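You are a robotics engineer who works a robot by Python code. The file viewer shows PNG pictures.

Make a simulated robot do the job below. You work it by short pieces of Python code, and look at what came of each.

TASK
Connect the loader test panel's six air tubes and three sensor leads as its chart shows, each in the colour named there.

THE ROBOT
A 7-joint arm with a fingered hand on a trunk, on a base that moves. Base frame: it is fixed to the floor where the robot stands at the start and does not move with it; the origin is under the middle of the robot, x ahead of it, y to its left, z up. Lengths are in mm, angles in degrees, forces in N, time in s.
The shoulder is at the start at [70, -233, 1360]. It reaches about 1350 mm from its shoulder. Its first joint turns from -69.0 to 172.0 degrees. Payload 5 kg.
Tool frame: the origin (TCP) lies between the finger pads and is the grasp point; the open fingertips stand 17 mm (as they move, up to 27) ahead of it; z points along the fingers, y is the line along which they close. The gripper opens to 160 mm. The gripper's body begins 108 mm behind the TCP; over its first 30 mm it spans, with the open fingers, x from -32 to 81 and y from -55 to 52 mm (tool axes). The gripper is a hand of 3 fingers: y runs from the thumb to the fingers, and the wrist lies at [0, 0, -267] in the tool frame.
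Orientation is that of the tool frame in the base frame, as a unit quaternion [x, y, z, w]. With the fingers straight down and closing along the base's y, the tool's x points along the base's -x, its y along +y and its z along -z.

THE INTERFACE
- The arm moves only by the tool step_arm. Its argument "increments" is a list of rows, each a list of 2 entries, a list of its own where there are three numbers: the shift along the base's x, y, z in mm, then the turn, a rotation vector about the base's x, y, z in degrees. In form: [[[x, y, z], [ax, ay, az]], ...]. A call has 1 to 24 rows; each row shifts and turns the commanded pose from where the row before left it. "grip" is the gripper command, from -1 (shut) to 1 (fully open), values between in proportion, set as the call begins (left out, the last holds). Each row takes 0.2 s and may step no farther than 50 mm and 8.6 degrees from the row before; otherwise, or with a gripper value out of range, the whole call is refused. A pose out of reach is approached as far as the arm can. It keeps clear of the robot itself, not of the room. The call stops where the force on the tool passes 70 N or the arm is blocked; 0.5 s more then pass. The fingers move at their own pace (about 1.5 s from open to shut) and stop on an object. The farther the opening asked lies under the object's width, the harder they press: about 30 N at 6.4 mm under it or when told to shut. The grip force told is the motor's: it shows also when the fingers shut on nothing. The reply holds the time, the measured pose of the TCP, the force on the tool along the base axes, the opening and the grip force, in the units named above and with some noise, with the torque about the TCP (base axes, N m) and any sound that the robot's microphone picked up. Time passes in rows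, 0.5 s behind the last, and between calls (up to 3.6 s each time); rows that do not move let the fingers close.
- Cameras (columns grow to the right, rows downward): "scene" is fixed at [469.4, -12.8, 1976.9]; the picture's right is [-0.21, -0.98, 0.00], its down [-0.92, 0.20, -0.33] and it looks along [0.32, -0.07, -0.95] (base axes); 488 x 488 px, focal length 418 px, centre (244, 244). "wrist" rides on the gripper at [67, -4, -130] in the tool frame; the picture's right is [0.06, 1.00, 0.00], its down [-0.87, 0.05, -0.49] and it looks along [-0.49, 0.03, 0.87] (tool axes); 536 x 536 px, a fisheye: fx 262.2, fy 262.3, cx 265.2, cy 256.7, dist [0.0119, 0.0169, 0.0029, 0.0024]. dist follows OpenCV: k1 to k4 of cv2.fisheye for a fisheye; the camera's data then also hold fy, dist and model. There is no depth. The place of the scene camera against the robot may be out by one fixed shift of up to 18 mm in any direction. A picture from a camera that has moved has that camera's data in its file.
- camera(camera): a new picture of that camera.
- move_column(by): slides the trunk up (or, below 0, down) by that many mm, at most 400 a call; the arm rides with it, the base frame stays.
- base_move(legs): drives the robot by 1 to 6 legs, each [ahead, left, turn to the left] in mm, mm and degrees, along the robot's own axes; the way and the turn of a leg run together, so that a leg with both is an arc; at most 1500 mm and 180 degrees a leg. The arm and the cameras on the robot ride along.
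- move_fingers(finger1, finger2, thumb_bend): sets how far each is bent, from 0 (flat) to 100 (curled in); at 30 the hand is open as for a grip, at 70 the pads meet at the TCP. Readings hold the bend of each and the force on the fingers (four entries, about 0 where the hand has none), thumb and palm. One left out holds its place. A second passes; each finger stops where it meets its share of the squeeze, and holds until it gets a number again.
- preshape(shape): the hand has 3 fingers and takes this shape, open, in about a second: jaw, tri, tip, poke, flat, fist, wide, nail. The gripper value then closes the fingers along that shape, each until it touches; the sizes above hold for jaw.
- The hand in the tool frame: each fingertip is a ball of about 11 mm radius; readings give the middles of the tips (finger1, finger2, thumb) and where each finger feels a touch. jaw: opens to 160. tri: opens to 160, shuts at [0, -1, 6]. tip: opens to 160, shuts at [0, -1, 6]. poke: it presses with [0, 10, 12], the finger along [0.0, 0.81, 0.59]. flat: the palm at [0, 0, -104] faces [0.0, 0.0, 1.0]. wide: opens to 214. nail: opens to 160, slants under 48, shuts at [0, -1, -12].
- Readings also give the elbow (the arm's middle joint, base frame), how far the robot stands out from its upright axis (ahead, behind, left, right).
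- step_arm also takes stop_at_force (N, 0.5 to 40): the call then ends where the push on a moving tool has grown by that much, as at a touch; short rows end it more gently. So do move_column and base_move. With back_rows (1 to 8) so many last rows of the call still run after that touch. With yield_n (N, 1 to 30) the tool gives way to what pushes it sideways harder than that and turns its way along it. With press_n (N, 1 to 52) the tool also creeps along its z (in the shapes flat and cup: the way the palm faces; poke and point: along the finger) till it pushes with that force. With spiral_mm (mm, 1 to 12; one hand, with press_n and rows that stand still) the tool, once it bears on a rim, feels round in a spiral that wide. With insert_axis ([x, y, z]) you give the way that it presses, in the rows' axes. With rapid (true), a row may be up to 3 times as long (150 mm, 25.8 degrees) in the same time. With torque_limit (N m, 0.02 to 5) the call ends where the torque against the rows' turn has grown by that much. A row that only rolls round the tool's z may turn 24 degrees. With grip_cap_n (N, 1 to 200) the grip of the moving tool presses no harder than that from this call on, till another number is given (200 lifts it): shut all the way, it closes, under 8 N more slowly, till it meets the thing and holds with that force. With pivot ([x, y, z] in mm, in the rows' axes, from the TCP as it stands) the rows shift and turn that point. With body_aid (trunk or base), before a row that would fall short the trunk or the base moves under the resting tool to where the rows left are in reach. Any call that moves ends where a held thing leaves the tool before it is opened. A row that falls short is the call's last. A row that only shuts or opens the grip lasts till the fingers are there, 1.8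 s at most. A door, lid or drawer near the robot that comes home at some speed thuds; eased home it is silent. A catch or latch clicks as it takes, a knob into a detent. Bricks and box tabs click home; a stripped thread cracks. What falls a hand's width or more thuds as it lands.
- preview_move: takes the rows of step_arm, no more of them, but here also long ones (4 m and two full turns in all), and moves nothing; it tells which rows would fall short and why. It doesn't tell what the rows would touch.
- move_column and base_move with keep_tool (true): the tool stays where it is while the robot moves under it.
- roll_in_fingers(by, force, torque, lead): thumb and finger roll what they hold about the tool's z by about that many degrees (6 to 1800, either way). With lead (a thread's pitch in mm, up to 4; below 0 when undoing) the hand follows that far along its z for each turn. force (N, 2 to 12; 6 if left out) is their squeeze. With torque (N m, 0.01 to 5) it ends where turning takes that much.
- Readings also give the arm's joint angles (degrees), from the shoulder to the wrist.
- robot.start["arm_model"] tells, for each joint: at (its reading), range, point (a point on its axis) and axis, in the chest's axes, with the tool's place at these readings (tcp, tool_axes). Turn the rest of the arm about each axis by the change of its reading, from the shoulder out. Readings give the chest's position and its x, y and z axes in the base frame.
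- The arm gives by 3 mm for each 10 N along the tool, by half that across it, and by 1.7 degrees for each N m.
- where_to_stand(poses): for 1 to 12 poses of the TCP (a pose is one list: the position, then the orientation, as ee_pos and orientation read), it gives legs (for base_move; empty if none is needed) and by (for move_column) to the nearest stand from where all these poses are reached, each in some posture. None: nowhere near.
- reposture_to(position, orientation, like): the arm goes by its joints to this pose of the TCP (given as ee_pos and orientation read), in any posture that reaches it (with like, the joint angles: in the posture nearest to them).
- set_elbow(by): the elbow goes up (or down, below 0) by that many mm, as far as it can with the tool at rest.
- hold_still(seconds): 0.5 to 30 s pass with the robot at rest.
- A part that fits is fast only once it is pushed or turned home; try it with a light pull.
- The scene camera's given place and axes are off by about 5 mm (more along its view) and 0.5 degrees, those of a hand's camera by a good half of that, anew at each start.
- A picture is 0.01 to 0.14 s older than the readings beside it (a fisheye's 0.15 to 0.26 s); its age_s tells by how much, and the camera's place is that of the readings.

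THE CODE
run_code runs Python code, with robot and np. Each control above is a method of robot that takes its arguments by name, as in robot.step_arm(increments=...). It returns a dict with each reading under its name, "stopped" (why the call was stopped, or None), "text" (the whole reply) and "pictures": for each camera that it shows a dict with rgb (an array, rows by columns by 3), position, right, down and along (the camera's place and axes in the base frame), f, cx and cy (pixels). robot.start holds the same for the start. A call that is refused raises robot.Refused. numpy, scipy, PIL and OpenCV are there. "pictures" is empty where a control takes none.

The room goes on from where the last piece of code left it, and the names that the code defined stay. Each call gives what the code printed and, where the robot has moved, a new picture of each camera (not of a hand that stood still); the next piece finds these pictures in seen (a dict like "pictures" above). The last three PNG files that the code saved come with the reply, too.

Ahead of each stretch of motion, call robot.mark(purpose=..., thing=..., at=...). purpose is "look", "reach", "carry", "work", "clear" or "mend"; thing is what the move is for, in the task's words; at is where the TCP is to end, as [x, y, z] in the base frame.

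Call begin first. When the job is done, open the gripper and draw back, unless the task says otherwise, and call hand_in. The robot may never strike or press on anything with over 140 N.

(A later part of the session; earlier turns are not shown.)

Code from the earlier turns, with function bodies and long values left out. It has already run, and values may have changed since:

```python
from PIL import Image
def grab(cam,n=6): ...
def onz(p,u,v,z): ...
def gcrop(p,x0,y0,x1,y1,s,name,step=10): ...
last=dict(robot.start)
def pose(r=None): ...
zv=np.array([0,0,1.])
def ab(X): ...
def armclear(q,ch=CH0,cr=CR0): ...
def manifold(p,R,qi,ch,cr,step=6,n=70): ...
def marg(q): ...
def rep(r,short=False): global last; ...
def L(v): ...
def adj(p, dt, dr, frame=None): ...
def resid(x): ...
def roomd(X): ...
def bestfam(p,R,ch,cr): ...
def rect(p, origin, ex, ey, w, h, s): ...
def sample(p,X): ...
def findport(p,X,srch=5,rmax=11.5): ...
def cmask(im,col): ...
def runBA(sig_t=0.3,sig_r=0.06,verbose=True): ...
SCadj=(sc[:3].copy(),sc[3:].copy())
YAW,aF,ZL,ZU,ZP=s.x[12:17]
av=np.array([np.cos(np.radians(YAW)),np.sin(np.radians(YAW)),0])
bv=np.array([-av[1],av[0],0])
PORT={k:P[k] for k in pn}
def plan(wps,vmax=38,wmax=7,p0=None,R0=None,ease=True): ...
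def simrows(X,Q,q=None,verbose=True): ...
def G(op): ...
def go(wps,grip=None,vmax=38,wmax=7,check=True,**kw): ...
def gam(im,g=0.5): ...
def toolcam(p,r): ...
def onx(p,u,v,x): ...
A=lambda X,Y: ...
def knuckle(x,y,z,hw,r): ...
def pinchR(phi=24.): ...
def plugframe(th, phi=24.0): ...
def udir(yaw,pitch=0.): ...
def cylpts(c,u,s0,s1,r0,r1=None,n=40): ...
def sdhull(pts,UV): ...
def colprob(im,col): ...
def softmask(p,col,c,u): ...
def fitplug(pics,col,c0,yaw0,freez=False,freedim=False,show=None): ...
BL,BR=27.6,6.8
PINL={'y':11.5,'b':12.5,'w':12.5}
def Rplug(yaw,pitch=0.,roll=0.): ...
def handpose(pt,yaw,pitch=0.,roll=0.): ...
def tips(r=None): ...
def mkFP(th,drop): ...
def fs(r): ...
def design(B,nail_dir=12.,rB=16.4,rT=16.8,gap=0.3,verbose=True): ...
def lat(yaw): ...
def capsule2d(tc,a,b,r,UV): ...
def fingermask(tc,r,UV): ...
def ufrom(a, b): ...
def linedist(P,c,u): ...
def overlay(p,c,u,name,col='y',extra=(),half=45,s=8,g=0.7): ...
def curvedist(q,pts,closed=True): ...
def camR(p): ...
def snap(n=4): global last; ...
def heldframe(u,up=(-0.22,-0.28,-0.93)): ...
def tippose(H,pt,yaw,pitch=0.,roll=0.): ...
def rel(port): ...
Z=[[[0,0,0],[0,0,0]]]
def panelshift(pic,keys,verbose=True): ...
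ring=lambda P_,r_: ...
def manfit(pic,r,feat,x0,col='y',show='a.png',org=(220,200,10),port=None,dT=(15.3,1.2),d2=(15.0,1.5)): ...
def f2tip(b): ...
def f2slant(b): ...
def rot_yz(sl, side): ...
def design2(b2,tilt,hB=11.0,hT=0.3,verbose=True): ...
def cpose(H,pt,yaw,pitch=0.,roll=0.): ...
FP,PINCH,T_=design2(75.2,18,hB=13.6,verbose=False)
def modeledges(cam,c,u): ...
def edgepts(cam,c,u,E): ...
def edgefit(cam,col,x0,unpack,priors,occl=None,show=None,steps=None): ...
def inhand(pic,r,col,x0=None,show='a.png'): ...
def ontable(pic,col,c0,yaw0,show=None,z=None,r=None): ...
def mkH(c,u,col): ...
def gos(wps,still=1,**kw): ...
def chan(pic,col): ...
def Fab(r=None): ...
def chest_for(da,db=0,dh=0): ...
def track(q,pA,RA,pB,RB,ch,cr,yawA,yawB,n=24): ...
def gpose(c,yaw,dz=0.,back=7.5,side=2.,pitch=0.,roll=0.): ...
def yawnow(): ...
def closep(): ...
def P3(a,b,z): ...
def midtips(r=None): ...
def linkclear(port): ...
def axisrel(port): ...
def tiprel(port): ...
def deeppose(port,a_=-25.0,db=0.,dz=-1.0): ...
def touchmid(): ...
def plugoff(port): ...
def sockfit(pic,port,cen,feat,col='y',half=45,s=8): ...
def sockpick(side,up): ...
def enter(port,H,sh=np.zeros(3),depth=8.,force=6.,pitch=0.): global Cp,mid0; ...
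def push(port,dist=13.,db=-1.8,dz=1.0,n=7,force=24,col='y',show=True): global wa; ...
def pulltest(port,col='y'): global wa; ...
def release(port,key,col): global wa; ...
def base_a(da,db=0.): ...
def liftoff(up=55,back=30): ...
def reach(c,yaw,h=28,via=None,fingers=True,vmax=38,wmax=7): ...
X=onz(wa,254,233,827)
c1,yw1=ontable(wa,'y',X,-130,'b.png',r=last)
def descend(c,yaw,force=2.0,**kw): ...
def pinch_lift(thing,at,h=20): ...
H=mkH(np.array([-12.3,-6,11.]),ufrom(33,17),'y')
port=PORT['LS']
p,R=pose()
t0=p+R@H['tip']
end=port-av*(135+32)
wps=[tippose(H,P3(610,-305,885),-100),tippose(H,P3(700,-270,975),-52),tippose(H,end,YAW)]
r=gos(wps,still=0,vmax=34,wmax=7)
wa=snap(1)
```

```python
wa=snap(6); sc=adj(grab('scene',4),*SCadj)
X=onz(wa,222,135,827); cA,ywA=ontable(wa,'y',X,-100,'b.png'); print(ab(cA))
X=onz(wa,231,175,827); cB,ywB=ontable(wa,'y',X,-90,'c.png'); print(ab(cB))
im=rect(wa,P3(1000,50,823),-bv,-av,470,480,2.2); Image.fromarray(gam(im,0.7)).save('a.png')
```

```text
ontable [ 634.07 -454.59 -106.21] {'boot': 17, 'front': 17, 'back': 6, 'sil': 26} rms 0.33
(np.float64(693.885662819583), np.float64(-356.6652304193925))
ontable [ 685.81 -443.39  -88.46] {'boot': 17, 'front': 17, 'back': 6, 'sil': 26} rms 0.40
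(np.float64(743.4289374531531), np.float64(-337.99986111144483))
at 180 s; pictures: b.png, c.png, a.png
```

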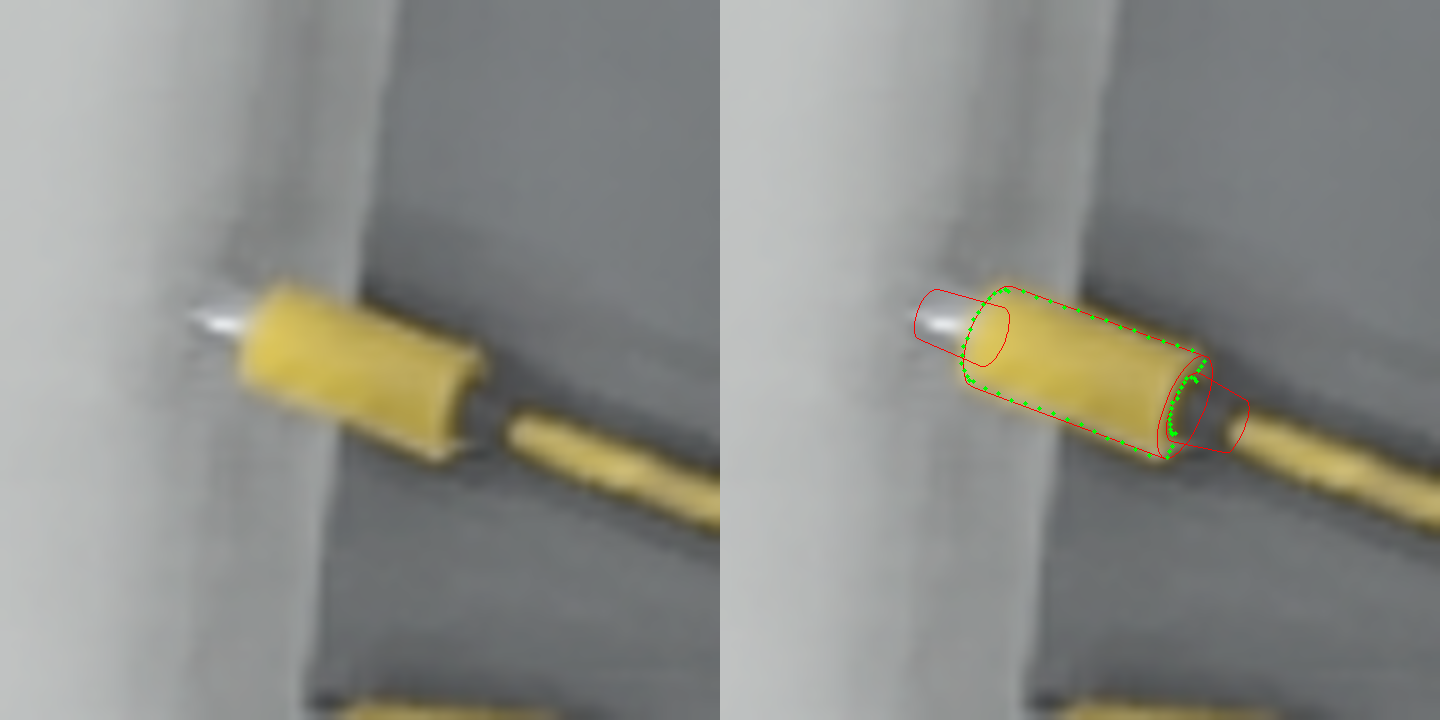

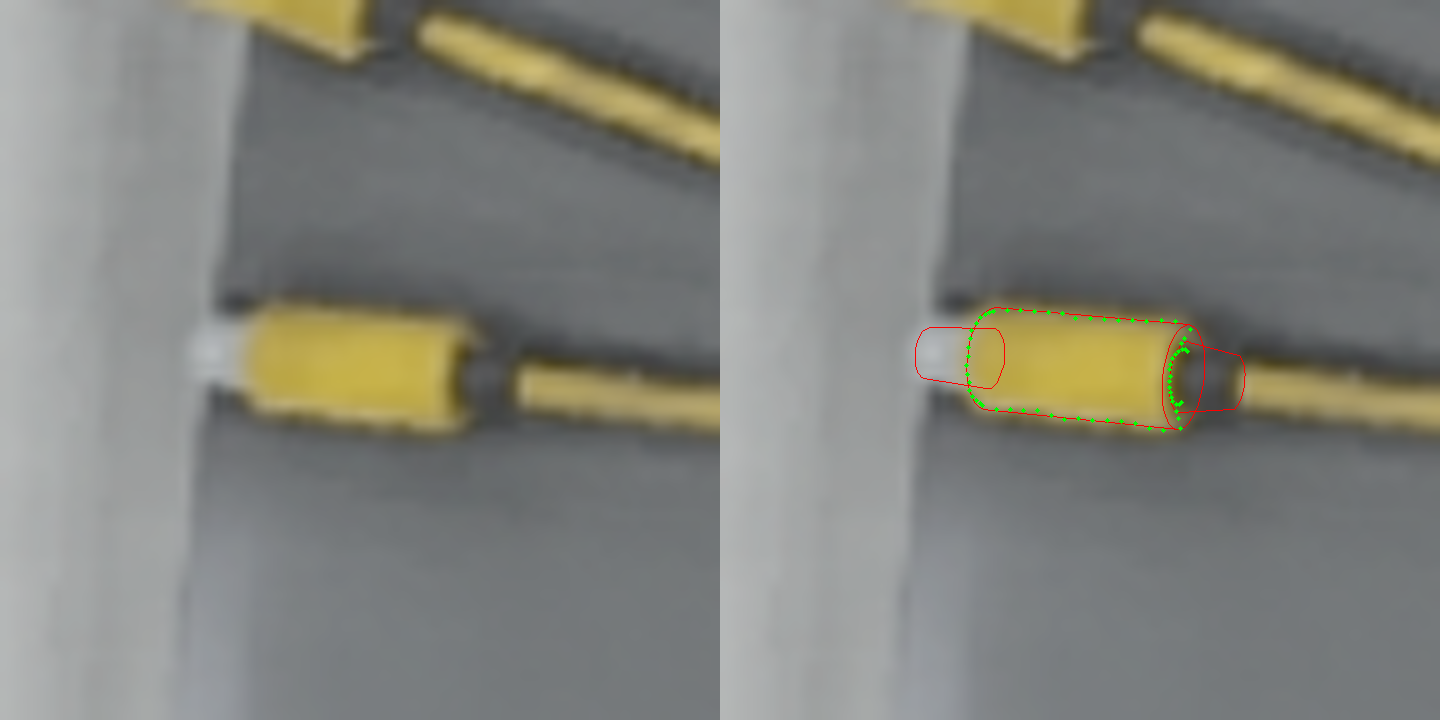

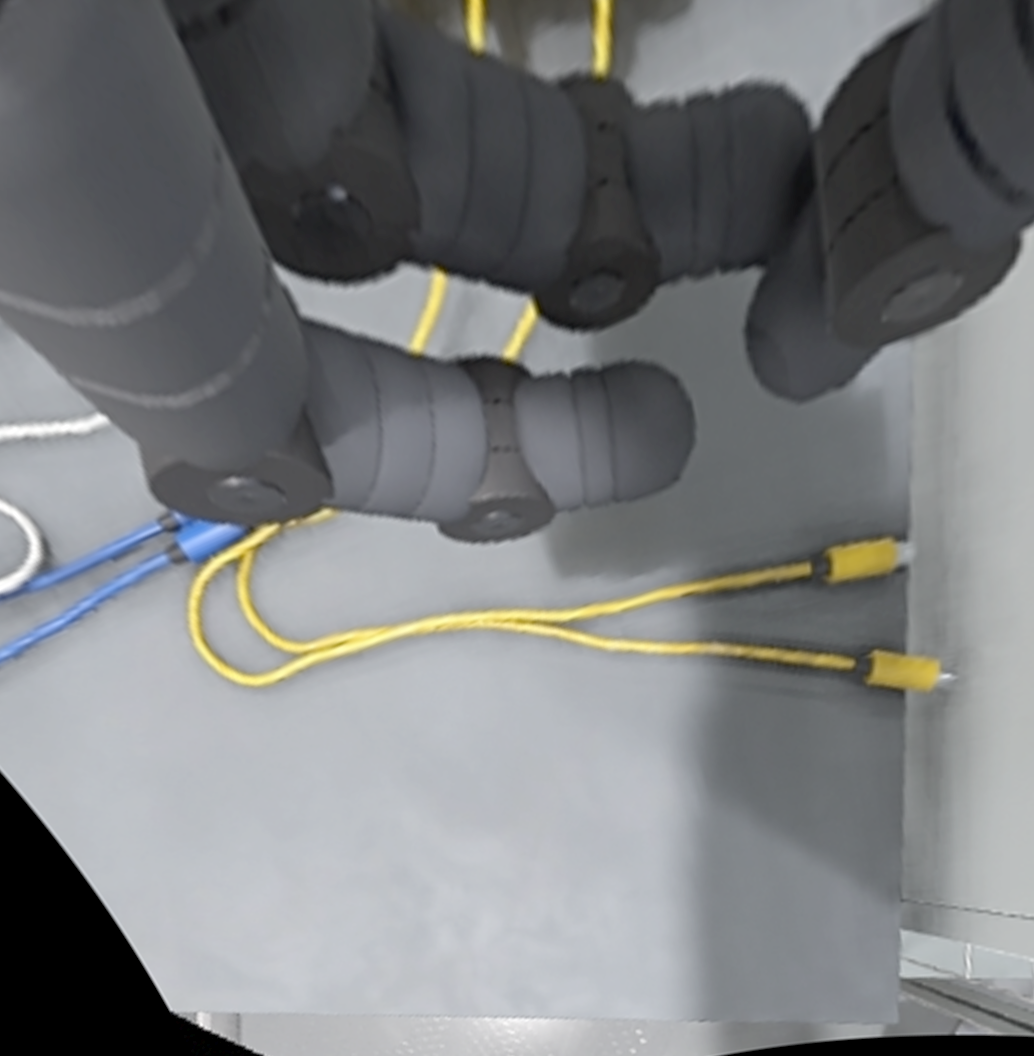

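```python
wa=snap(12)
gcrop(wa,300,150,480,270,8,'a.png')
im=rect(wa,P3(750,-30,823),-bv,-av,240,80,6); Image.fromarray(im).save('b.png')
gcrop(sc,255,255,335,310,14,'c.png')
```

```text
at 180 s; pictures: a.png, b.png, c.png
```

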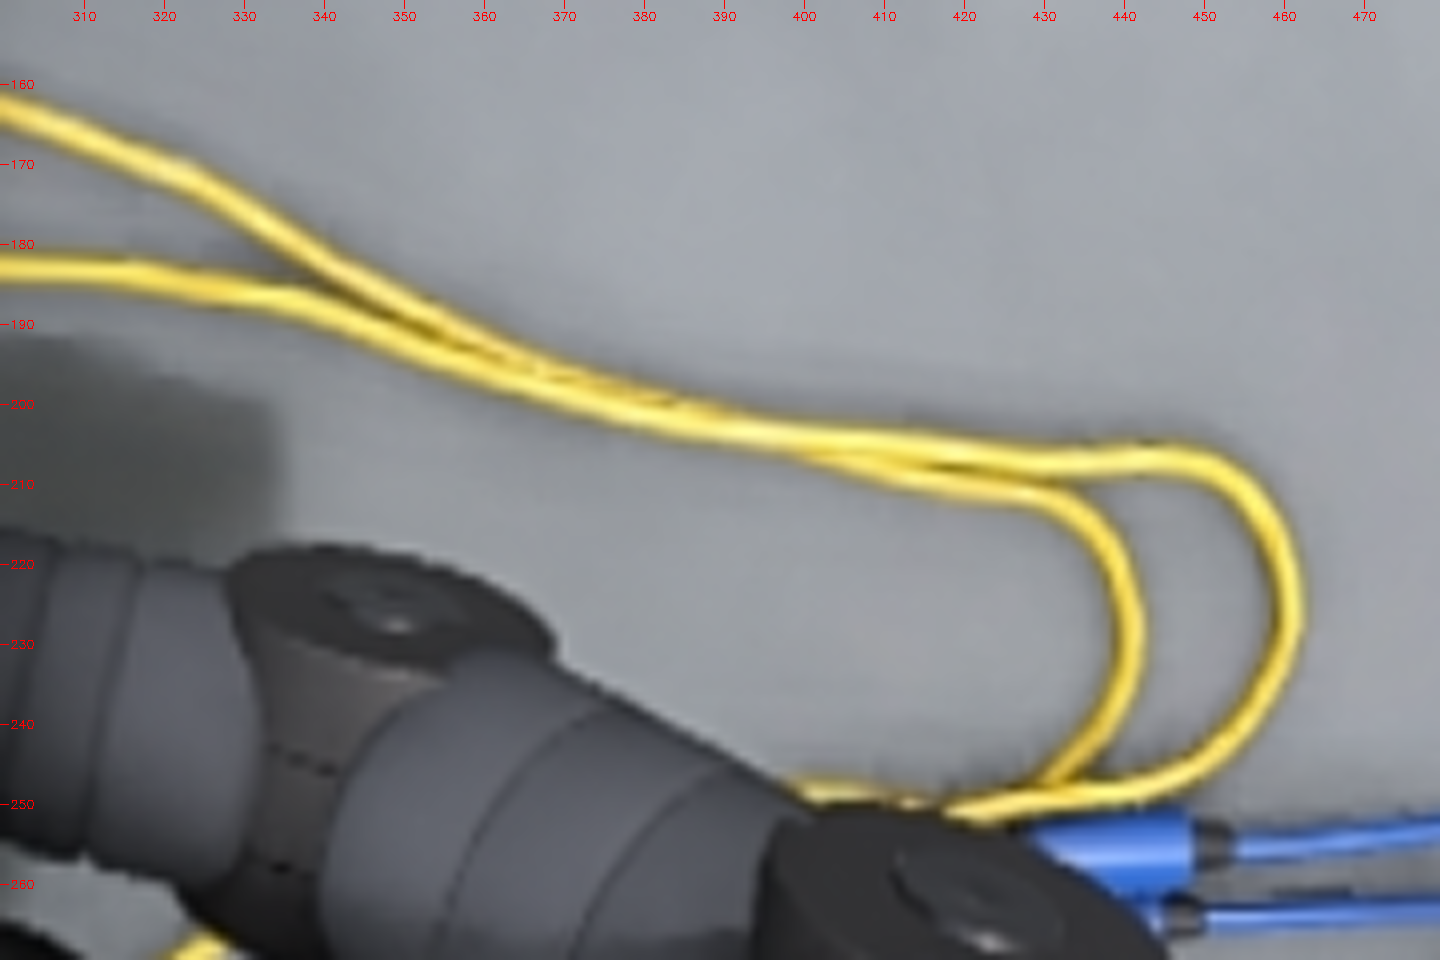

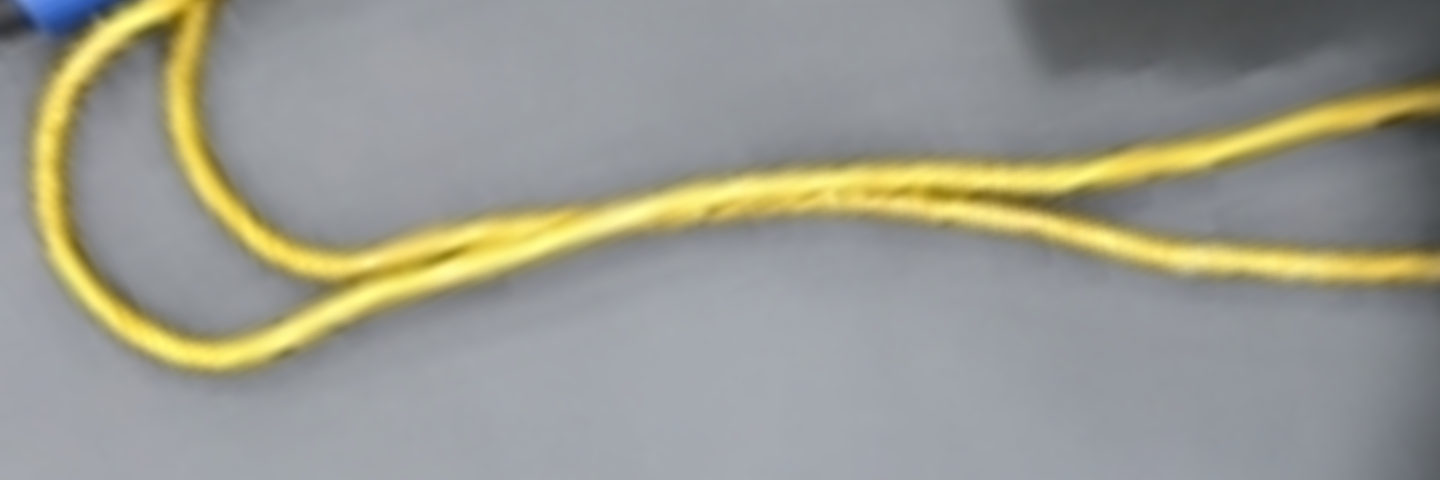

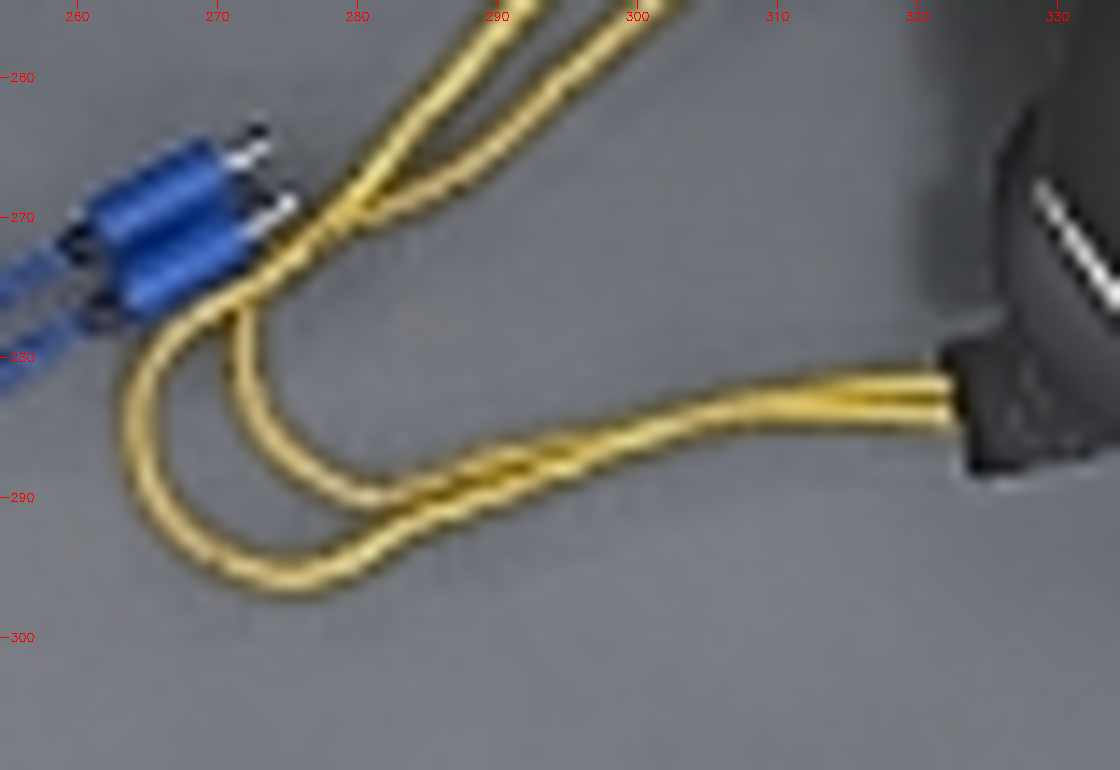

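```python
def stand(poses,das=(0,70,135,200),seedJ7=None):
    for da in das:
        ch,cr=chest_for(da,0,0); out=[]
        for nm_,(p_,R_) in poses.items():
            yw_=np.degrees(np.arctan2((R_@FP)[1,0],(R_@FP)[0,0]))
            ms=manifold(p_,R_,[30,14,-10,65,0,-95,np.clip(-105-0.9*(yw_ if yw_<120 else yw_-360),-170,170)],ch,cr)
            ms=[q for q in ms if abs(q[2])<70 and q[5]<0]
            if ms:
                q=max(ms,key=lambda q:min(marg(q),armclear(q,ch,cr)/3)); out.append((nm_,q.round(0).astype(int).tolist(),round(marg(q)),round(armclear(q,ch,cr))))
            else: out.append((nm_,None))
        print(da,out)
stand(dict(B=gpose(cB,ywB,0),LS=tippose(H,PORT['LS']+av*11,YAW)))
print(FP, PINCH)
for b_,tip_ in ((75,(-15,0.3,-0.8)),(74,(-15,2.5,0.5)),(73.5,(-15,3.6,1.2))):
    print(b_,FP.T@(np.array(tip_)-PINCH),FP.T@(np.array(tip_)+[6,-5.4,11.3]-PINCH))
```

```text
0 [('B', None), ('LS', None)]
70 [('B', [49, 11, -14, 29, 43, -88, -74], 27, 101), ('LS', [57, 13, -7, 39, -7, -79, -114], 36, 42)]
135 [('B', [41, 14, -23, 43, 66, -99, -92], 16, 101), ('LS', [46, 13, -4, 58, -3, -88, -118], 27, 42)]
200 [('B', [26, 18, -8, 70, 1, -106, -35], 9, 76), ('LS', [39, 13, -2, 72, -3, -94, -118], 21, 42)]
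[[-0.85 -0.5  -0.17]
 [-0.43  0.84 -0.33]
 [ 0.31 -0.21 -0.93]] [ -6.62 -10.03   7.44]
75 [ 0.16 14.61  5.6 ] [ 0.87  4.68 -4.08]
74 [-0.37 16.18  3.65] [ 0.33  6.25 -6.03]
73.5 [-0.63 16.96  2.64] [ 0.07  7.02 -7.04]
at 180 s; pictures: none, as the robot has not moved
```

```python
robot.mark(purpose='mend',thing='dropped free plug of the yellow lead from X2',at=L(gpose(cB,ywB)[0]))
F2OPEN=73.7
def reach(c,yaw,h=28,via=None,fingers=True,vmax=38,wmax=7):
    p,R=pose(); pg,Rg=gpose(c,yaw,h); y0=yawnow()
    n_=2 if abs(yaw-y0)<150 else 3
    wps=list(via or [])
    if not wps:
        for i in range(1,n_):
            t=i/n_; pm=p+(pg-p)*t; pm[2]=max(p[2],pg[2])-0.7*t*abs(p[2]-pg[2])
            wps.append((pm,Rplug(y0+(yaw-y0)*t)@FP.T))
    r=gos(wps+[(pg,Rg)],still=0 if fingers else 1,vmax=vmax,wmax=wmax)
    if fingers: r=rep(robot.move_fingers(thumb_bend=58.5,finger2=F2OPEN)); fs(r)
    return r
r=base_a(135)
r=reach(cB,ywB,26)
wa=snap(4); cB,ywB=ontable(wa,'y',cB,ywB,'b.png',r=last); print(ab(cB))
```

```text
ee_pos [794.5, -358.8, 1003.5] | contact_force [-0.2, -1.3, -0.3] | moment [0.03, 0.02, -0.03] | opening 22.7 | grip_force 0.1 | joint angles [37.6, 13.7, -2.8, 72.7, -26.4, -101.8, -68.7] | elbow [257.9, -292.6, 1130.8]  
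   base [-180.2, 69.6, 0.4] took 2.1
sim end q [  34.   17.   -9.   61.   -1. -104.  -34.] min margin 9 min clear 81 rows 11
ee_pos [692.3, -421.5, 855.1] | contact_force [0.0, -0.9, 0.1] | moment [0.01, -0.01, 0.0] | opening 22.8 | grip_force 0.0 | joint angles [33.3, 17.1, -8.5, 61.8, -1.7, -104.6, -33.1] | elbow [221.1, -318.3, 1110.0]  
     ["joints allow a turn about the tool's z of: [280.0, -210.0]"]
ee_pos [692.4, -421.4, 855.3] | contact_force [-0.2, -0.6, 0.5] | moment [0.03, 0.05, -0.01] | opening 38.8 | grip_force 0.0 | joint angles [33.3, 17.1, -8.5, 61.8, -1.7, -104.6, -33.1] | elbow [221.1, -318.3, 1110.0]  
     ['mean force: [0.16, 0.09, 0.01]']
   tips [[14.6, 16.2, -9.9], [-14.7, 4.4, 1.7], [0.8, -34.2, 2.6]] [72.0, 73.0, 58.0] ff [0.0, 0.0, 0.0, 0.2, 0.0, 0.0] dist 41.6
ontable [ 688.85 -444.24  -88.1 ] {'boot': 17, 'front': 17, 'back': 4, 'sil': 26} rms 0.25
(np.float64(746.5635613550078), np.float64(-338.3913525420916))
at 186 s; pictures: scene, wrist, b.png
```

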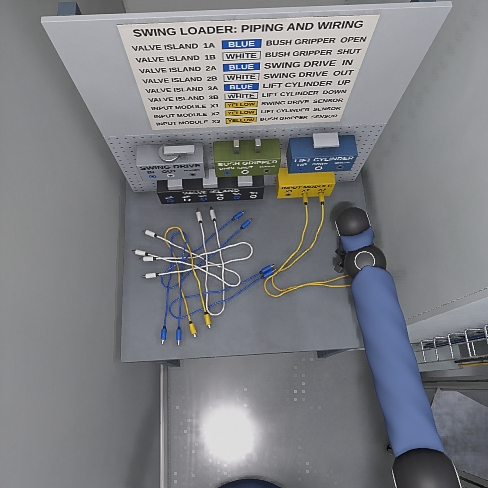

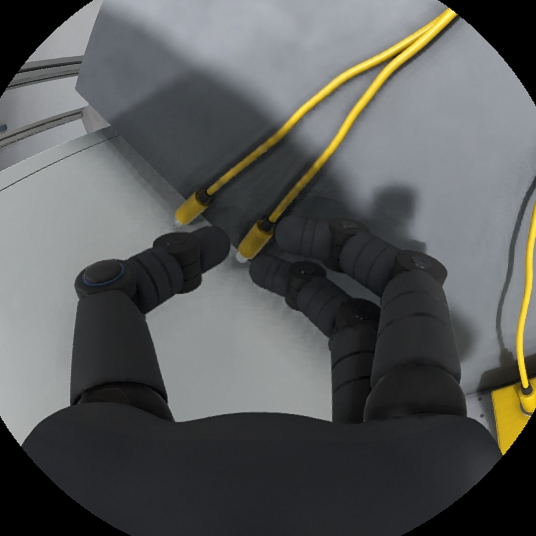

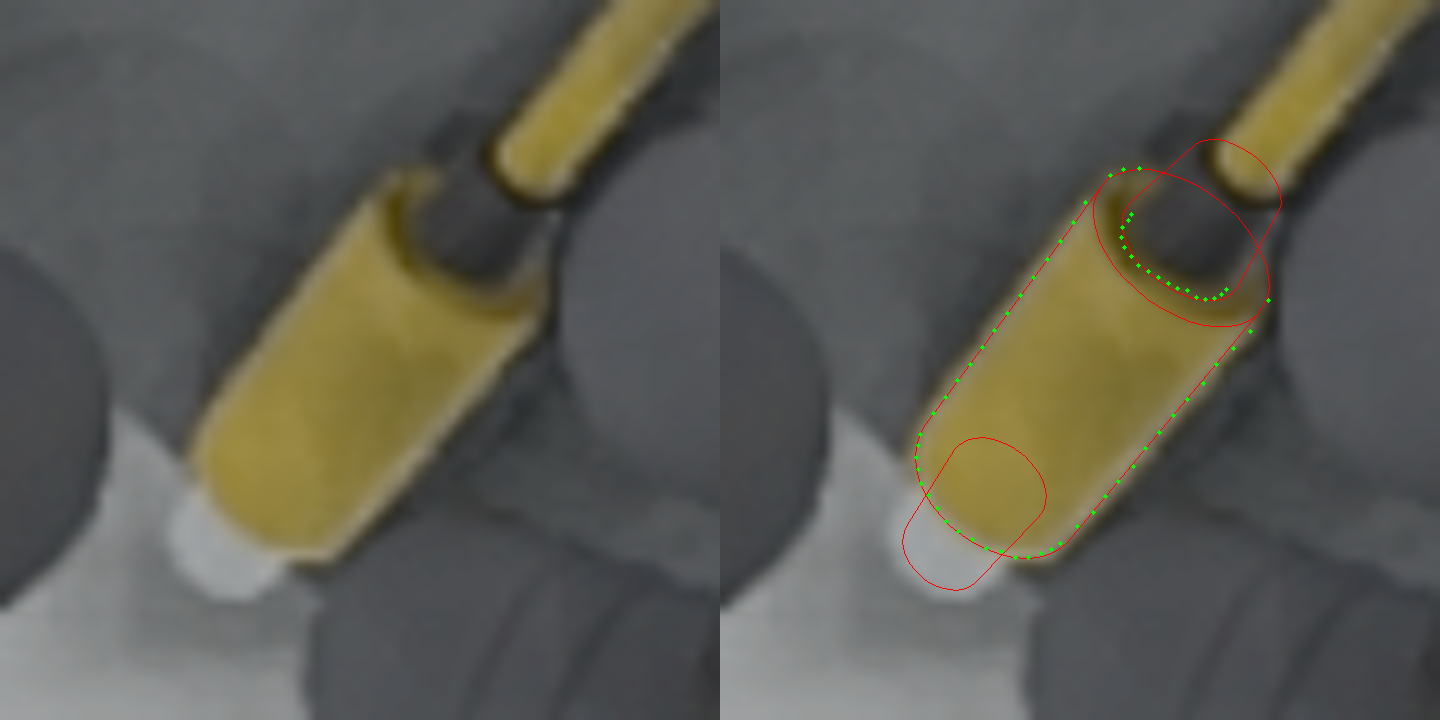

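```python
def vstate(r=None):
    r=r or last; f2,th=np.array(r['fingertips'][1]),np.array(r['fingertips'][2]); t=r.get('touch',[None]*3)
    if isinstance(t[1],str) or t[1] is None: print('   no touch on finger2'); return None
    o=np.array(t[1])-f2; print('   dist %.1f  f2 touch offset %s %.1f'%(np.linalg.norm(f2-th),o.round(1),np.linalg.norm(o)),' thumb offset',None if isinstance(t[2],str) or t[2] is None else (np.array(t[2])-th).round(1))
    return np.linalg.norm(f2-th)
r=descend(cB,ywB+2,side=0.5)
r=rep(robot.move_fingers(thumb_bend=65)); fs(r); vstate()
wa=snap(1); gcrop(gam(wa['rgb'],0.6),210,210,290,290,10,'a.png')
```

```text
sim end q [  33.   17.   -9.   59.   -3. -101.  -34.] min margin 11 min clear 81 rows 5
ee_pos [695.0, -424.6, 831.5] | contact_force [0.4, -0.5, 0.8] | moment [0.02, -0.02, 0.0] | opening 41.1 | grip_force 0.6 | joint angles [33.2, 17.0, -9.3, 59.4, -2.5, -101.7, -33.6] | elbow [216.5, -314.1, 1109.8] | STOP stopped in row 8: the force on the tool changed by as much as was asked; the commanded pose now lies on the row's line, as far along as the tool got
     ['touch: [[16.3, 45.4, -7.5], -, -]', "joints allow a turn about the tool's z of: [280.0, -210.0]", "stopped in row 8: the force on the tool changed by as much as was asked; the commanded pose now lies on the row's line, as far along as the tool got"]
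   tips [[14.6, 16.2, -9.9], [-14.7, 4.4, 1.7], [0.4, -36.3, 3.7]] [72.0, 73.0, 58.0] ff [0.4, 0.0, 0.0, 0.1, 0.0, 0.0] dist 43.5
   z err 2.1
ee_pos [694.9, -424.9, 833.2] | contact_force [-1.3, -1.0, 3.8] | moment [-0.01, 0.05, -0.01] | opening 28.1 | grip_force 4.5 | joint angles [33.3, 17.1, -9.4, 59.3, -2.5, -101.8, -33.6] | elbow [224.2, -319.3, 1110.8]  
     ['mean force: [-0.53, -0.29, 2.04]', 'touch: [-, [-10.4, -1.4, 6.0], [-3.4, -11.8, 8.5]]']
   tips [[14.4, 16.7, -8.9], [-15.0, 4.9, 2.6], [0.4, -21.6, 6.0]] [71.0, 72.0, 66.0] ff [0.0, 2.9, 0.0, 0.0, 5.4, 0.1] dist 30.8
   dist 30.8  f2 touch offset [ 4.6 -6.3  3.4] 8.5  thumb offset [-3.8  9.8  2.5]
at 190 s; pictures: scene, wrist, a.png
```

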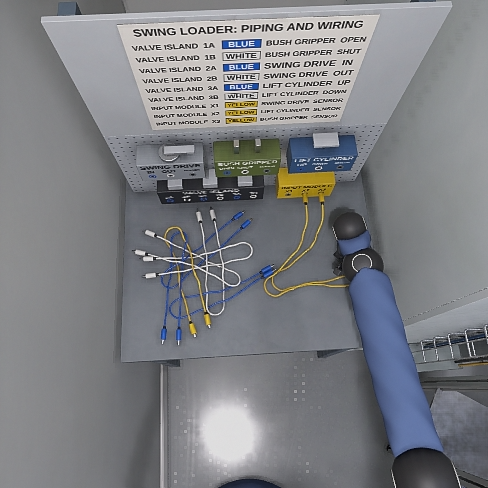

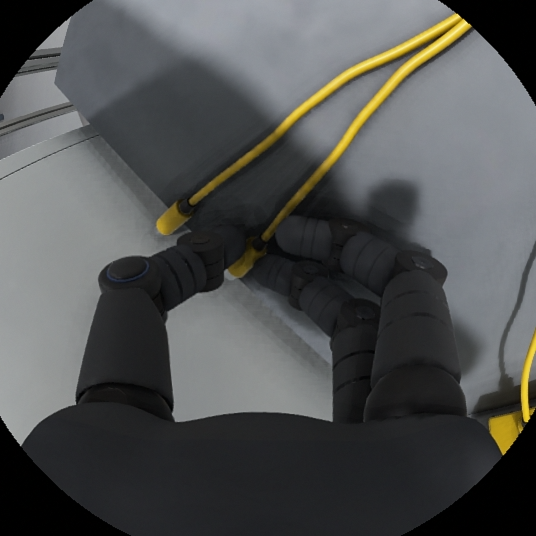

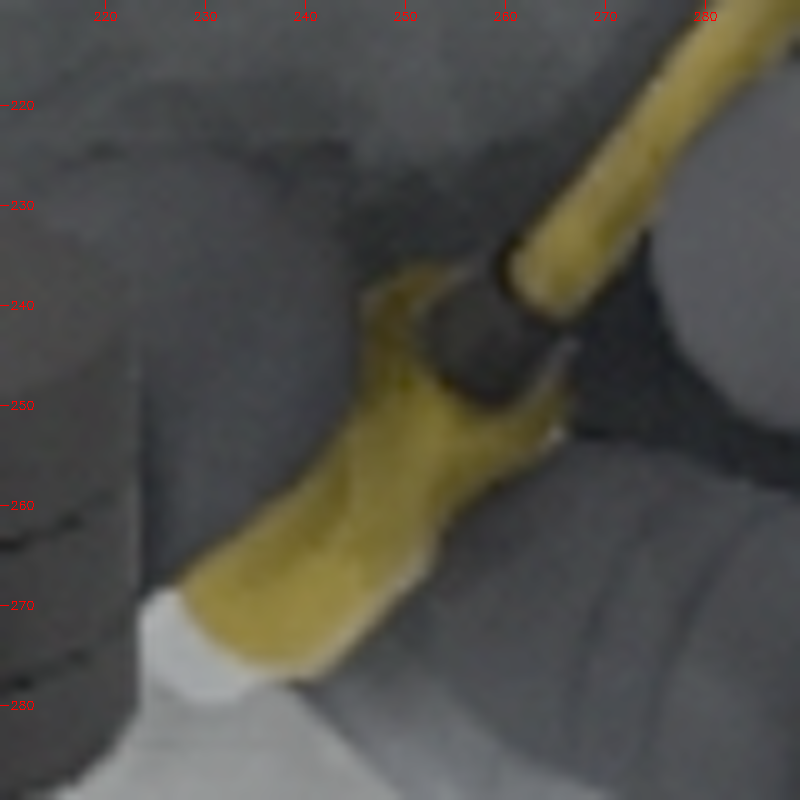

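```python
r=rep(robot.move_fingers(thumb_bend=68,finger2=80)); fs(r); vstate()
robot.mark(purpose='carry',thing='free plug of the yellow lead from X2 to LIFT CYLINDER SENSOR',at=L(tippose(H,PORT['LS'],YAW)[0]))
if r['finger forces'][4]>5:
    r=rep(robot.step_arm(increments=[[[0,0,k],[0,0,0]] for k in (3,5,6,6)]+Z*2)); fs(r); vstate()
wa=snap(1); gcrop(gam(wa['rgb'],0.6),210,210,290,290,10,'a.png')
```

```text
ee_pos [694.5, -424.7, 833.9] | contact_force [-0.7, -1.2, 5.7] | moment [-0.01, 0.02, 0.0] | opening 25.1 | grip_force 15.7 | joint angles [33.4, 17.1, -9.4, 59.2, -2.5, -101.8, -33.6] | elbow [222.4, -318.5, 1110.0]  
     ['mean force: [-1.65, -1.04, 4.67]', 'touch: [-, [-10.4, 2.3, 6.3], [-3.7, -9.1, 7.7]]']
   tips [[14.4, 16.7, -8.9], [-14.7, 7.3, 1.7], [0.9, -17.2, 6.8]] [71.0, 72.0, 69.0] ff [0.1, 14.6, 0.1, 0.1, 16.5, 0.0] dist 29.5
   dist 29.5  f2 touch offset [ 4.3 -5.   4.6] 8.0  thumb offset [-4.6  8.1  0.9]
ee_pos [694.3, -425.0, 851.1] | contact_force [0.5, 0.0, -0.2] | moment [-0.01, 0.02, 0.0] | opening 24.7 | grip_force 15.3 | joint angles [33.2, 17.3, -8.8, 61.5, -2.8, -103.8, -33.9] | elbow [220.9, -321.1, 1108.9]  
     ['mean force: [-0.06, 0.4, 0.19]', 'touch: [-, [-10.5, 2.0, 6.8], [-3.8, -8.2, 7.2]]', "joints allow a turn about the tool's z of: [280.0, -210.0]"]
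   tips [[14.9, 17.4, -8.8], [-14.7, 7.3, 1.7], [0.3, -16.0, 5.6]] [71.0, 72.0, 69.0] ff [0.0, 16.4, 0.1, 0.1, 13.8, 0.1] dist 28.0
   dist 28.0  f2 touch offset [ 4.2 -5.3  5.1] 8.5  thumb offset [-4.1  7.8  1.6]
at 192 s; pictures: scene, wrist, a.png
```

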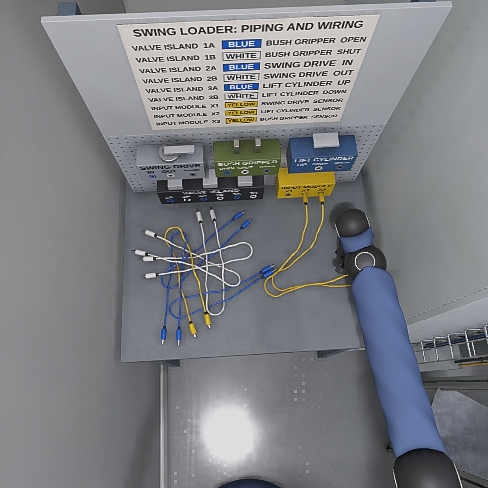

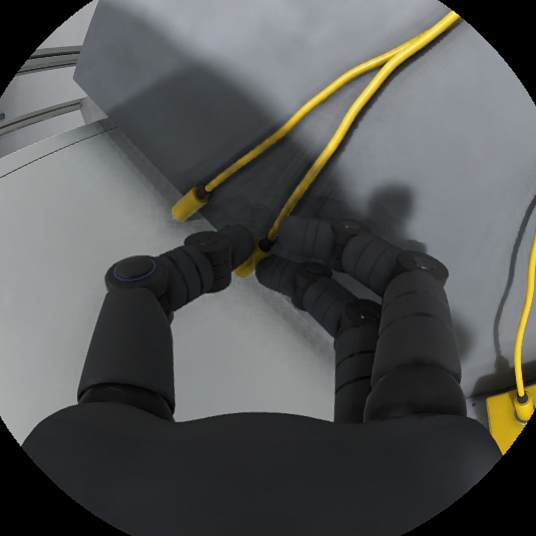

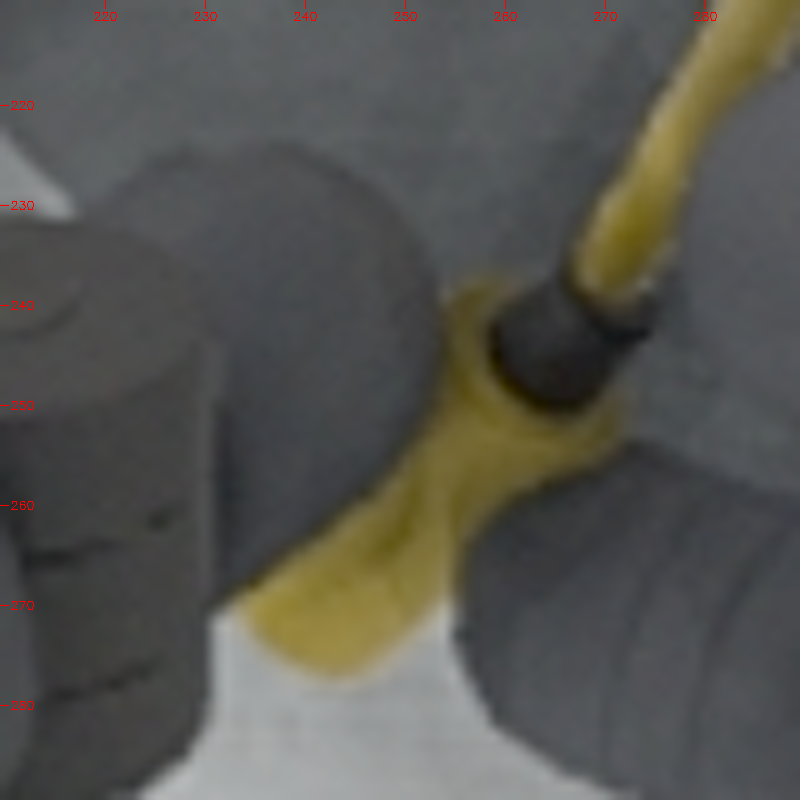

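```python
def inhand2(pic,r,col,x0=None,show='a.png',verbose=True):
    tc=toolcam(pic,r); f1,f2,th=[np.array(t) for t in r['fingertips']]
    t=r['touch']; tm=(np.array(t[1],float)+np.array(t[2],float))/2
    phi0=np.degrees(np.arctan2(th[0]-f2[0],f2[1]-th[1]))+1
    un=lambda x:(x[:3],ufrom(*x[3:5]))
    starts=[] if x0 is None else [np.array(x0,float)]
    for tl,s_ in ((17,8),(9,8),(13,5),(13,11)):
        starts.append(np.r_[tm+[0,0,1]+ufrom(phi0,tl)*s_,phi0,tl])
    best=None; oc=lambda UV:fingermask(tc,r,UV)
    pr=lambda x:np.r_[(linedist(th,*un(x))-15.8)/0.7,(linedist(f2,*un(x))-15.0)/0.7,(x[3]-phi0)/12,(x[4]-13)/12,linedist(tm+[0,0,0.8],*un(x))/1.3]
    for s_ in starts:
        x,cnt,rms,sd=edgefit(tc,col,s_,un,pr,oc,None)
        sc_=sum(cnt.values())*max(0.0,1-rms/0.9)-0.5*np.sum(pr(x)**2)+(5 if cnt['boot']>8 and cnt['front']>3 else 0)
        if best is None or sc_>best[0]: best=(sc_,x)
    x,cnt,rms,sd=edgefit(tc,col,best[1],un,pr,oc,show); c,u=un(x)
    print('inhand c',c,'phi,tilt',x[3:5],'sd',sd,'dT %.1f d2 %.1f dM %.1f'%(linedist(th,c,u),linedist(f2,c,u),linedist(tm,c,u)),'s_T %.1f s_2 %.1f'%((th-c)@u-BL/2,(f2-c)@u-BL/2),'tip',c+u*(BL/2+PINL[col]),cnt,'rms %.2f'%rms)
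    return c,u,x
c,u,xh=inhand2(wa,last,'y',show='b.png'); H=mkH(c,u,'y'); port=PORT['LS']
assert 5<xh[4]<26 and 25<xh[3]<42
wps=[tippose(H,P3(775,-318,905),-68),tippose(H,P3(870,-255,1005),-26),tippose(H,port-av*25,YAW)]
r=gos(wps,still=2,vmax=30,wmax=6); fs(r); vstate()
wa=snap(3); c,u,xh=inhand2(wa,last,'y',x0=xh); H=mkH(c,u,'y'); rel(port); sh=panelshift(wa,['LS','Ldown','Lup'])
```

```text
inhand c [-12.39  -6.12  11.3 ] phi,tilt [32.37 18.48] sd [0.77 0.12 1.24 0.51 0.73] dT 15.6 d2 14.6 dM 2.2 s_T -20.8 s_2 -21.8 tip [-32.26 -18.71  19.16] {'boot': 13, 'front': 11, 'back': 1, 'sil': 5} rms 0.17
sim end q [ 43.  15.   0.  65. -38. -90. -86.] min margin 10 min clear 77 rows 16
ee_pos [861.0, -370.9, 1031.1] | contact_force [0.2, 0.3, 0.4] | moment [0.02, 0.01, 0.03] | opening 24.6 | grip_force 14.6 | joint angles [42.9, 14.5, 0.9, 65.8, -39.4, -90.8, -85.1] | elbow [289.0, -301.1, 1167.0]  
     ['mean force: [0.05, 0.24, 0.09]', 'touch: [-, [-10.4, 1.9, 7.5], [-3.9, -7.8, 6.5]]', "joints allow a turn about the tool's z of: [360.0, -150.0]"]
   tips [[14.9, 17.4, -8.8], [-14.7, 7.3, 1.7], [0.3, -16.0, 5.6]] [71.0, 72.0, 68.0] ff [0.0, 14.8, 0.0, 0.1, 13.9, 0.0] dist 28.0
   dist 28.0  f2 touch offset [ 4.3 -5.4  5.8] 9.0  thumb offset [-4.2  8.2  0.9]
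inhand c [-11.97  -5.96  11.07] phi,tilt [32.53 19.84] sd [0.86 0.13 1.39 0.59 0.85] dT 15.5 d2 14.5 dM 1.9 s_T -20.3 s_2 -21.5 tip [-31.64 -18.51  19.49] {'boot': 6, 'front': 11, 'back': 0, 'sil': 4} rms 0.22
   tip rel. port: along -27.4 left -0.3 up -0.3 | yaw -0.3 pitch -1.4
   panel shift a,b,z [-0.46  0.12  0.38] sd [0.6  0.26 0.42] ['Ldown', 'Lup'] cost 0.2
at 196 s; pictures: scene, wrist, b.png, a.png
```

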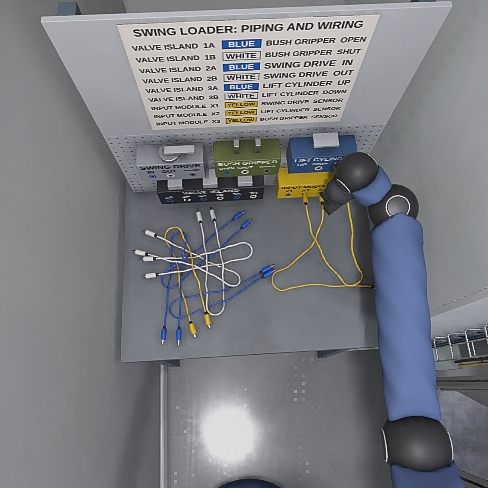

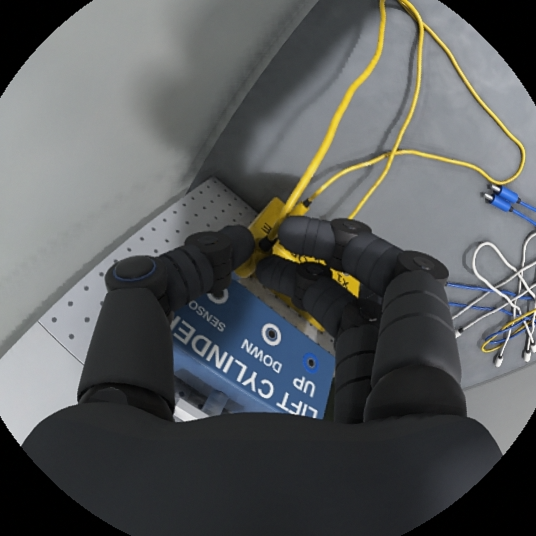

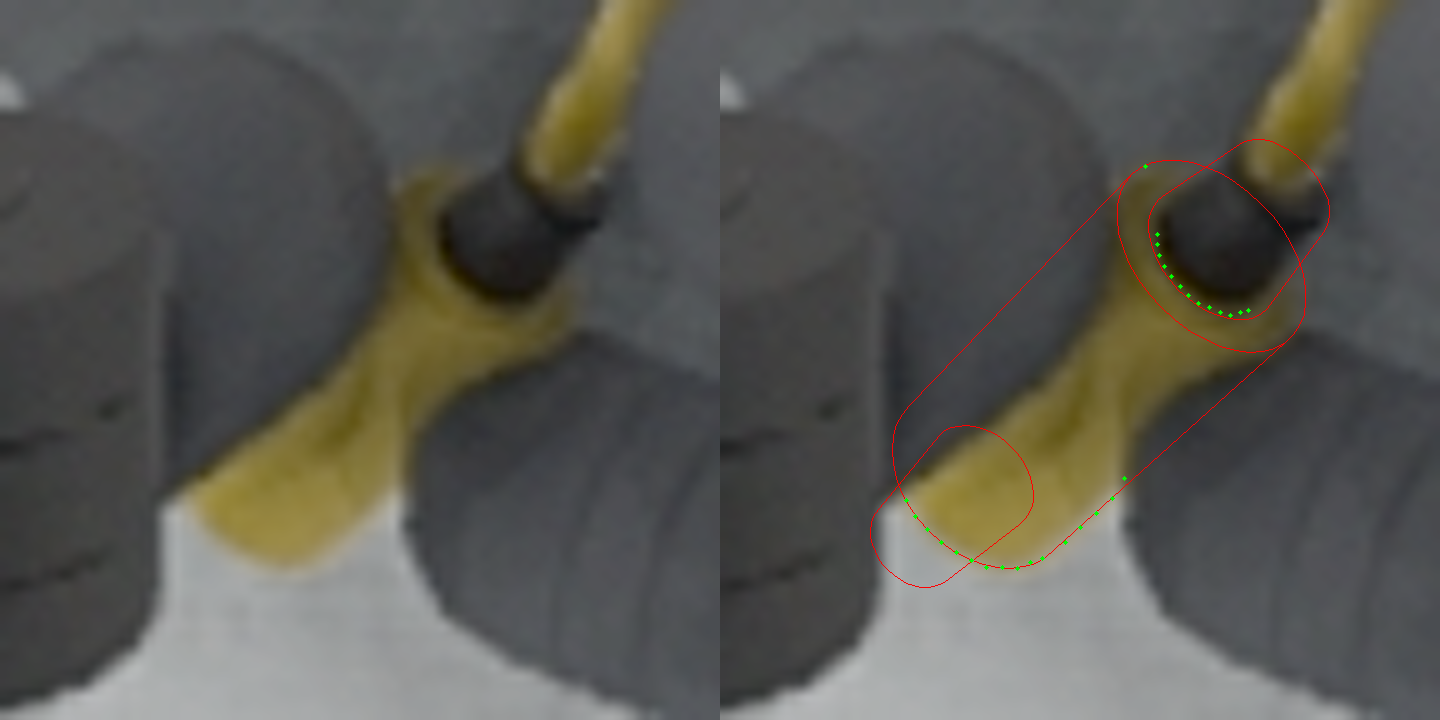

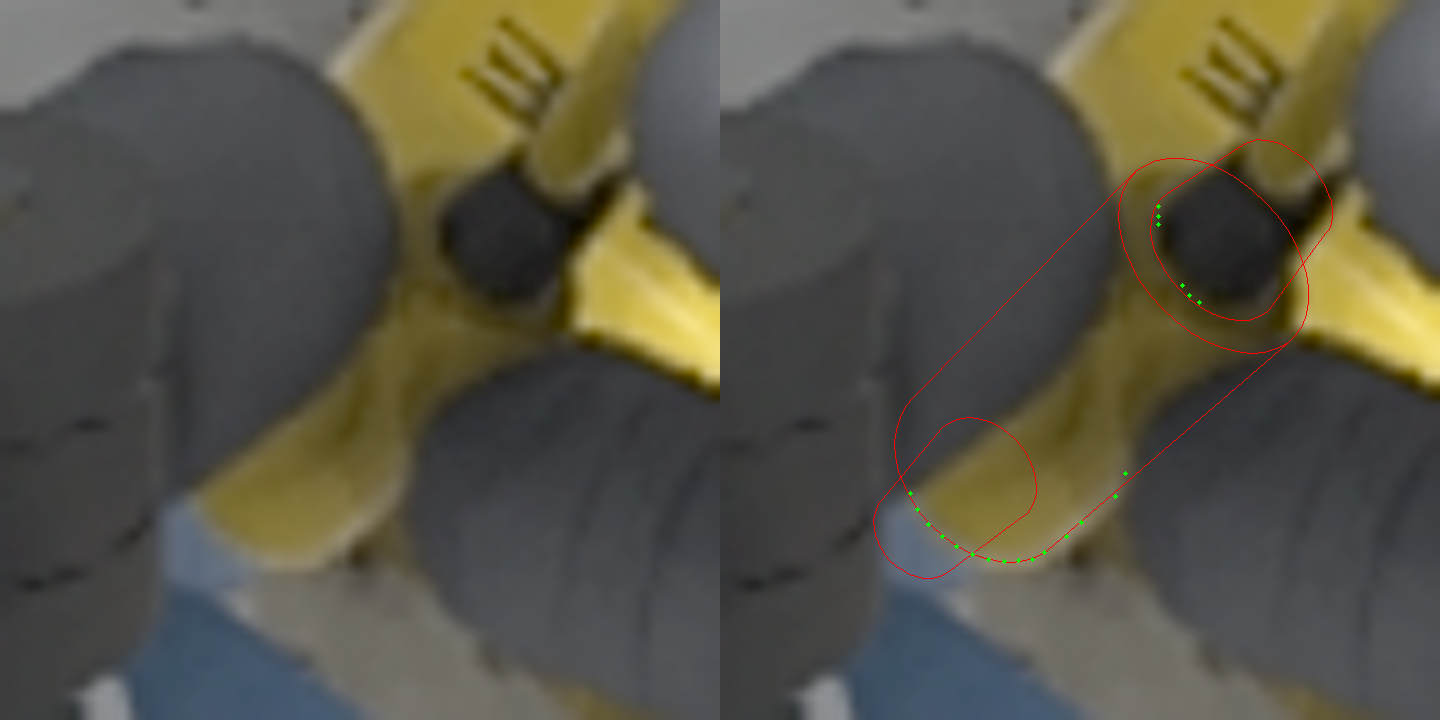

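```python
H=mkH(np.array([-12.2,-6.05,11.2]),ufrom(32.4,18.8),'y')
robot.mark(purpose='work',thing='yellow sensor lead plug into LIFT CYLINDER SENSOR',at=L(tippose(H,port+av*11,YAW)[0]))
r=enter(port,H,sh*0.5)
wa=snap(2); w_=axisrel(port); tiprel(port); o=plugoff(port)
overlay(wa,port-av*(BL/2+4),av,'b.png','y',extra=[ring(port,9.6)])
Lp=(H['tip']-Cp)@H['u']; dep=w_@av+Lp
if dep>4.5:
    ok=push(port,dist=10.,db=-1.4-0.5*o[1],dz=0.5-0.5*o[2],n=5); print(ok)
```

```text
ee_pos [894.9, -376.9, 1031.4] | contact_force [1.0, -1.2, 0.0] | moment [-0.01, -0.03, -0.01] | opening 24.1 | grip_force 14.4 | joint angles [46.7, 15.9, -3.2, 59.2, -37.4, -86.5, -84.9] | elbow [315.6, -311.4, 1196.3] | STOP stopped in row 12: the force on the tool changed by as much as was asked; the commanded pose now lies on the row's line, as far along as the tool got
     ['touch: [-, [-10.1, 3.8, 8.6], [-3.8, -7.0, 6.6]]', "joints allow a turn about the tool's z of: [360.0, -190.0]", "stopped in row 12: the force on the tool changed by as much as was asked; the commanded pose now lies on the row's line, as far along as the tool got"]
   tips [[14.7, 19.0, -8.8], [-14.9, 7.1, 1.8], [-0.5, -15.4, 4.2]] [71.0, 72.0, 68.0] ff [0.1, 13.6, 0.1, 0.1, 14.6, 0.1] dist 26.8
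   F mean a,b,z [ 1.2 -1.   0. ] now [ 1.2 -1.   0. ]
   pinch rel. axis a,b,z [-25.6   0.6   0.9] depth if no slip 6.5 link clear 12.7 turn left 0.4
    f2 [-25.9  13.8   5.1] th [-25.3 -12.9   7.9] touch-f2 [-25.9   7.1  -0.9] touch-th [-26.2  -4.7   3.5]
   touch mid rel. axis [-26.    1.2   1.3]
ee_pos [902.8, -377.2, 1029.9] | contact_force [5.3, 0.2, 1.0] | moment [0.01, -0.06, 0.0] | opening 26.0 | grip_force 13.8 | joint angles [47.8, 16.2, -4.2, 57.1, -36.8, -85.1, -85.1] | elbow [319.9, -311.0, 1208.0] | STOP stopped in row 7: the held thing left the tool; the commanded pose is now the measured one
     ['mean force: [-6.47, 5.09, 0.4]', 'touch: [-, [-9.4, 1.1, 10.0], [-3.9, -10.3, 7.7]]', "joints allow a turn about the tool's z of: [360.0, -190.0]", 'stopped in row 7: the held thing left the tool; the commanded pose is now the measured one']
   tips [[15.9, 16.8, -8.8], [-14.6, 6.1, 2.4], [0.9, -17.3, 5.6]] [71.0, 73.0, 68.0] ff [0.1, 14.7, 0.0, 0.0, 13.7, 0.0] dist 28.2
   F mean a,b,z [-7.1  4.1  0.4] now [5.2 1.  1. ]
    f2 [-14.8  13.8   2.6] th [-14.4 -14.4   4.7] touch-f2 [-14.    5.5  -3.7] touch-th [-13.4  -6.4   1.2]
   link 1.5
False
at 201 s; pictures: scene, wrist, b.png, a.png
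```

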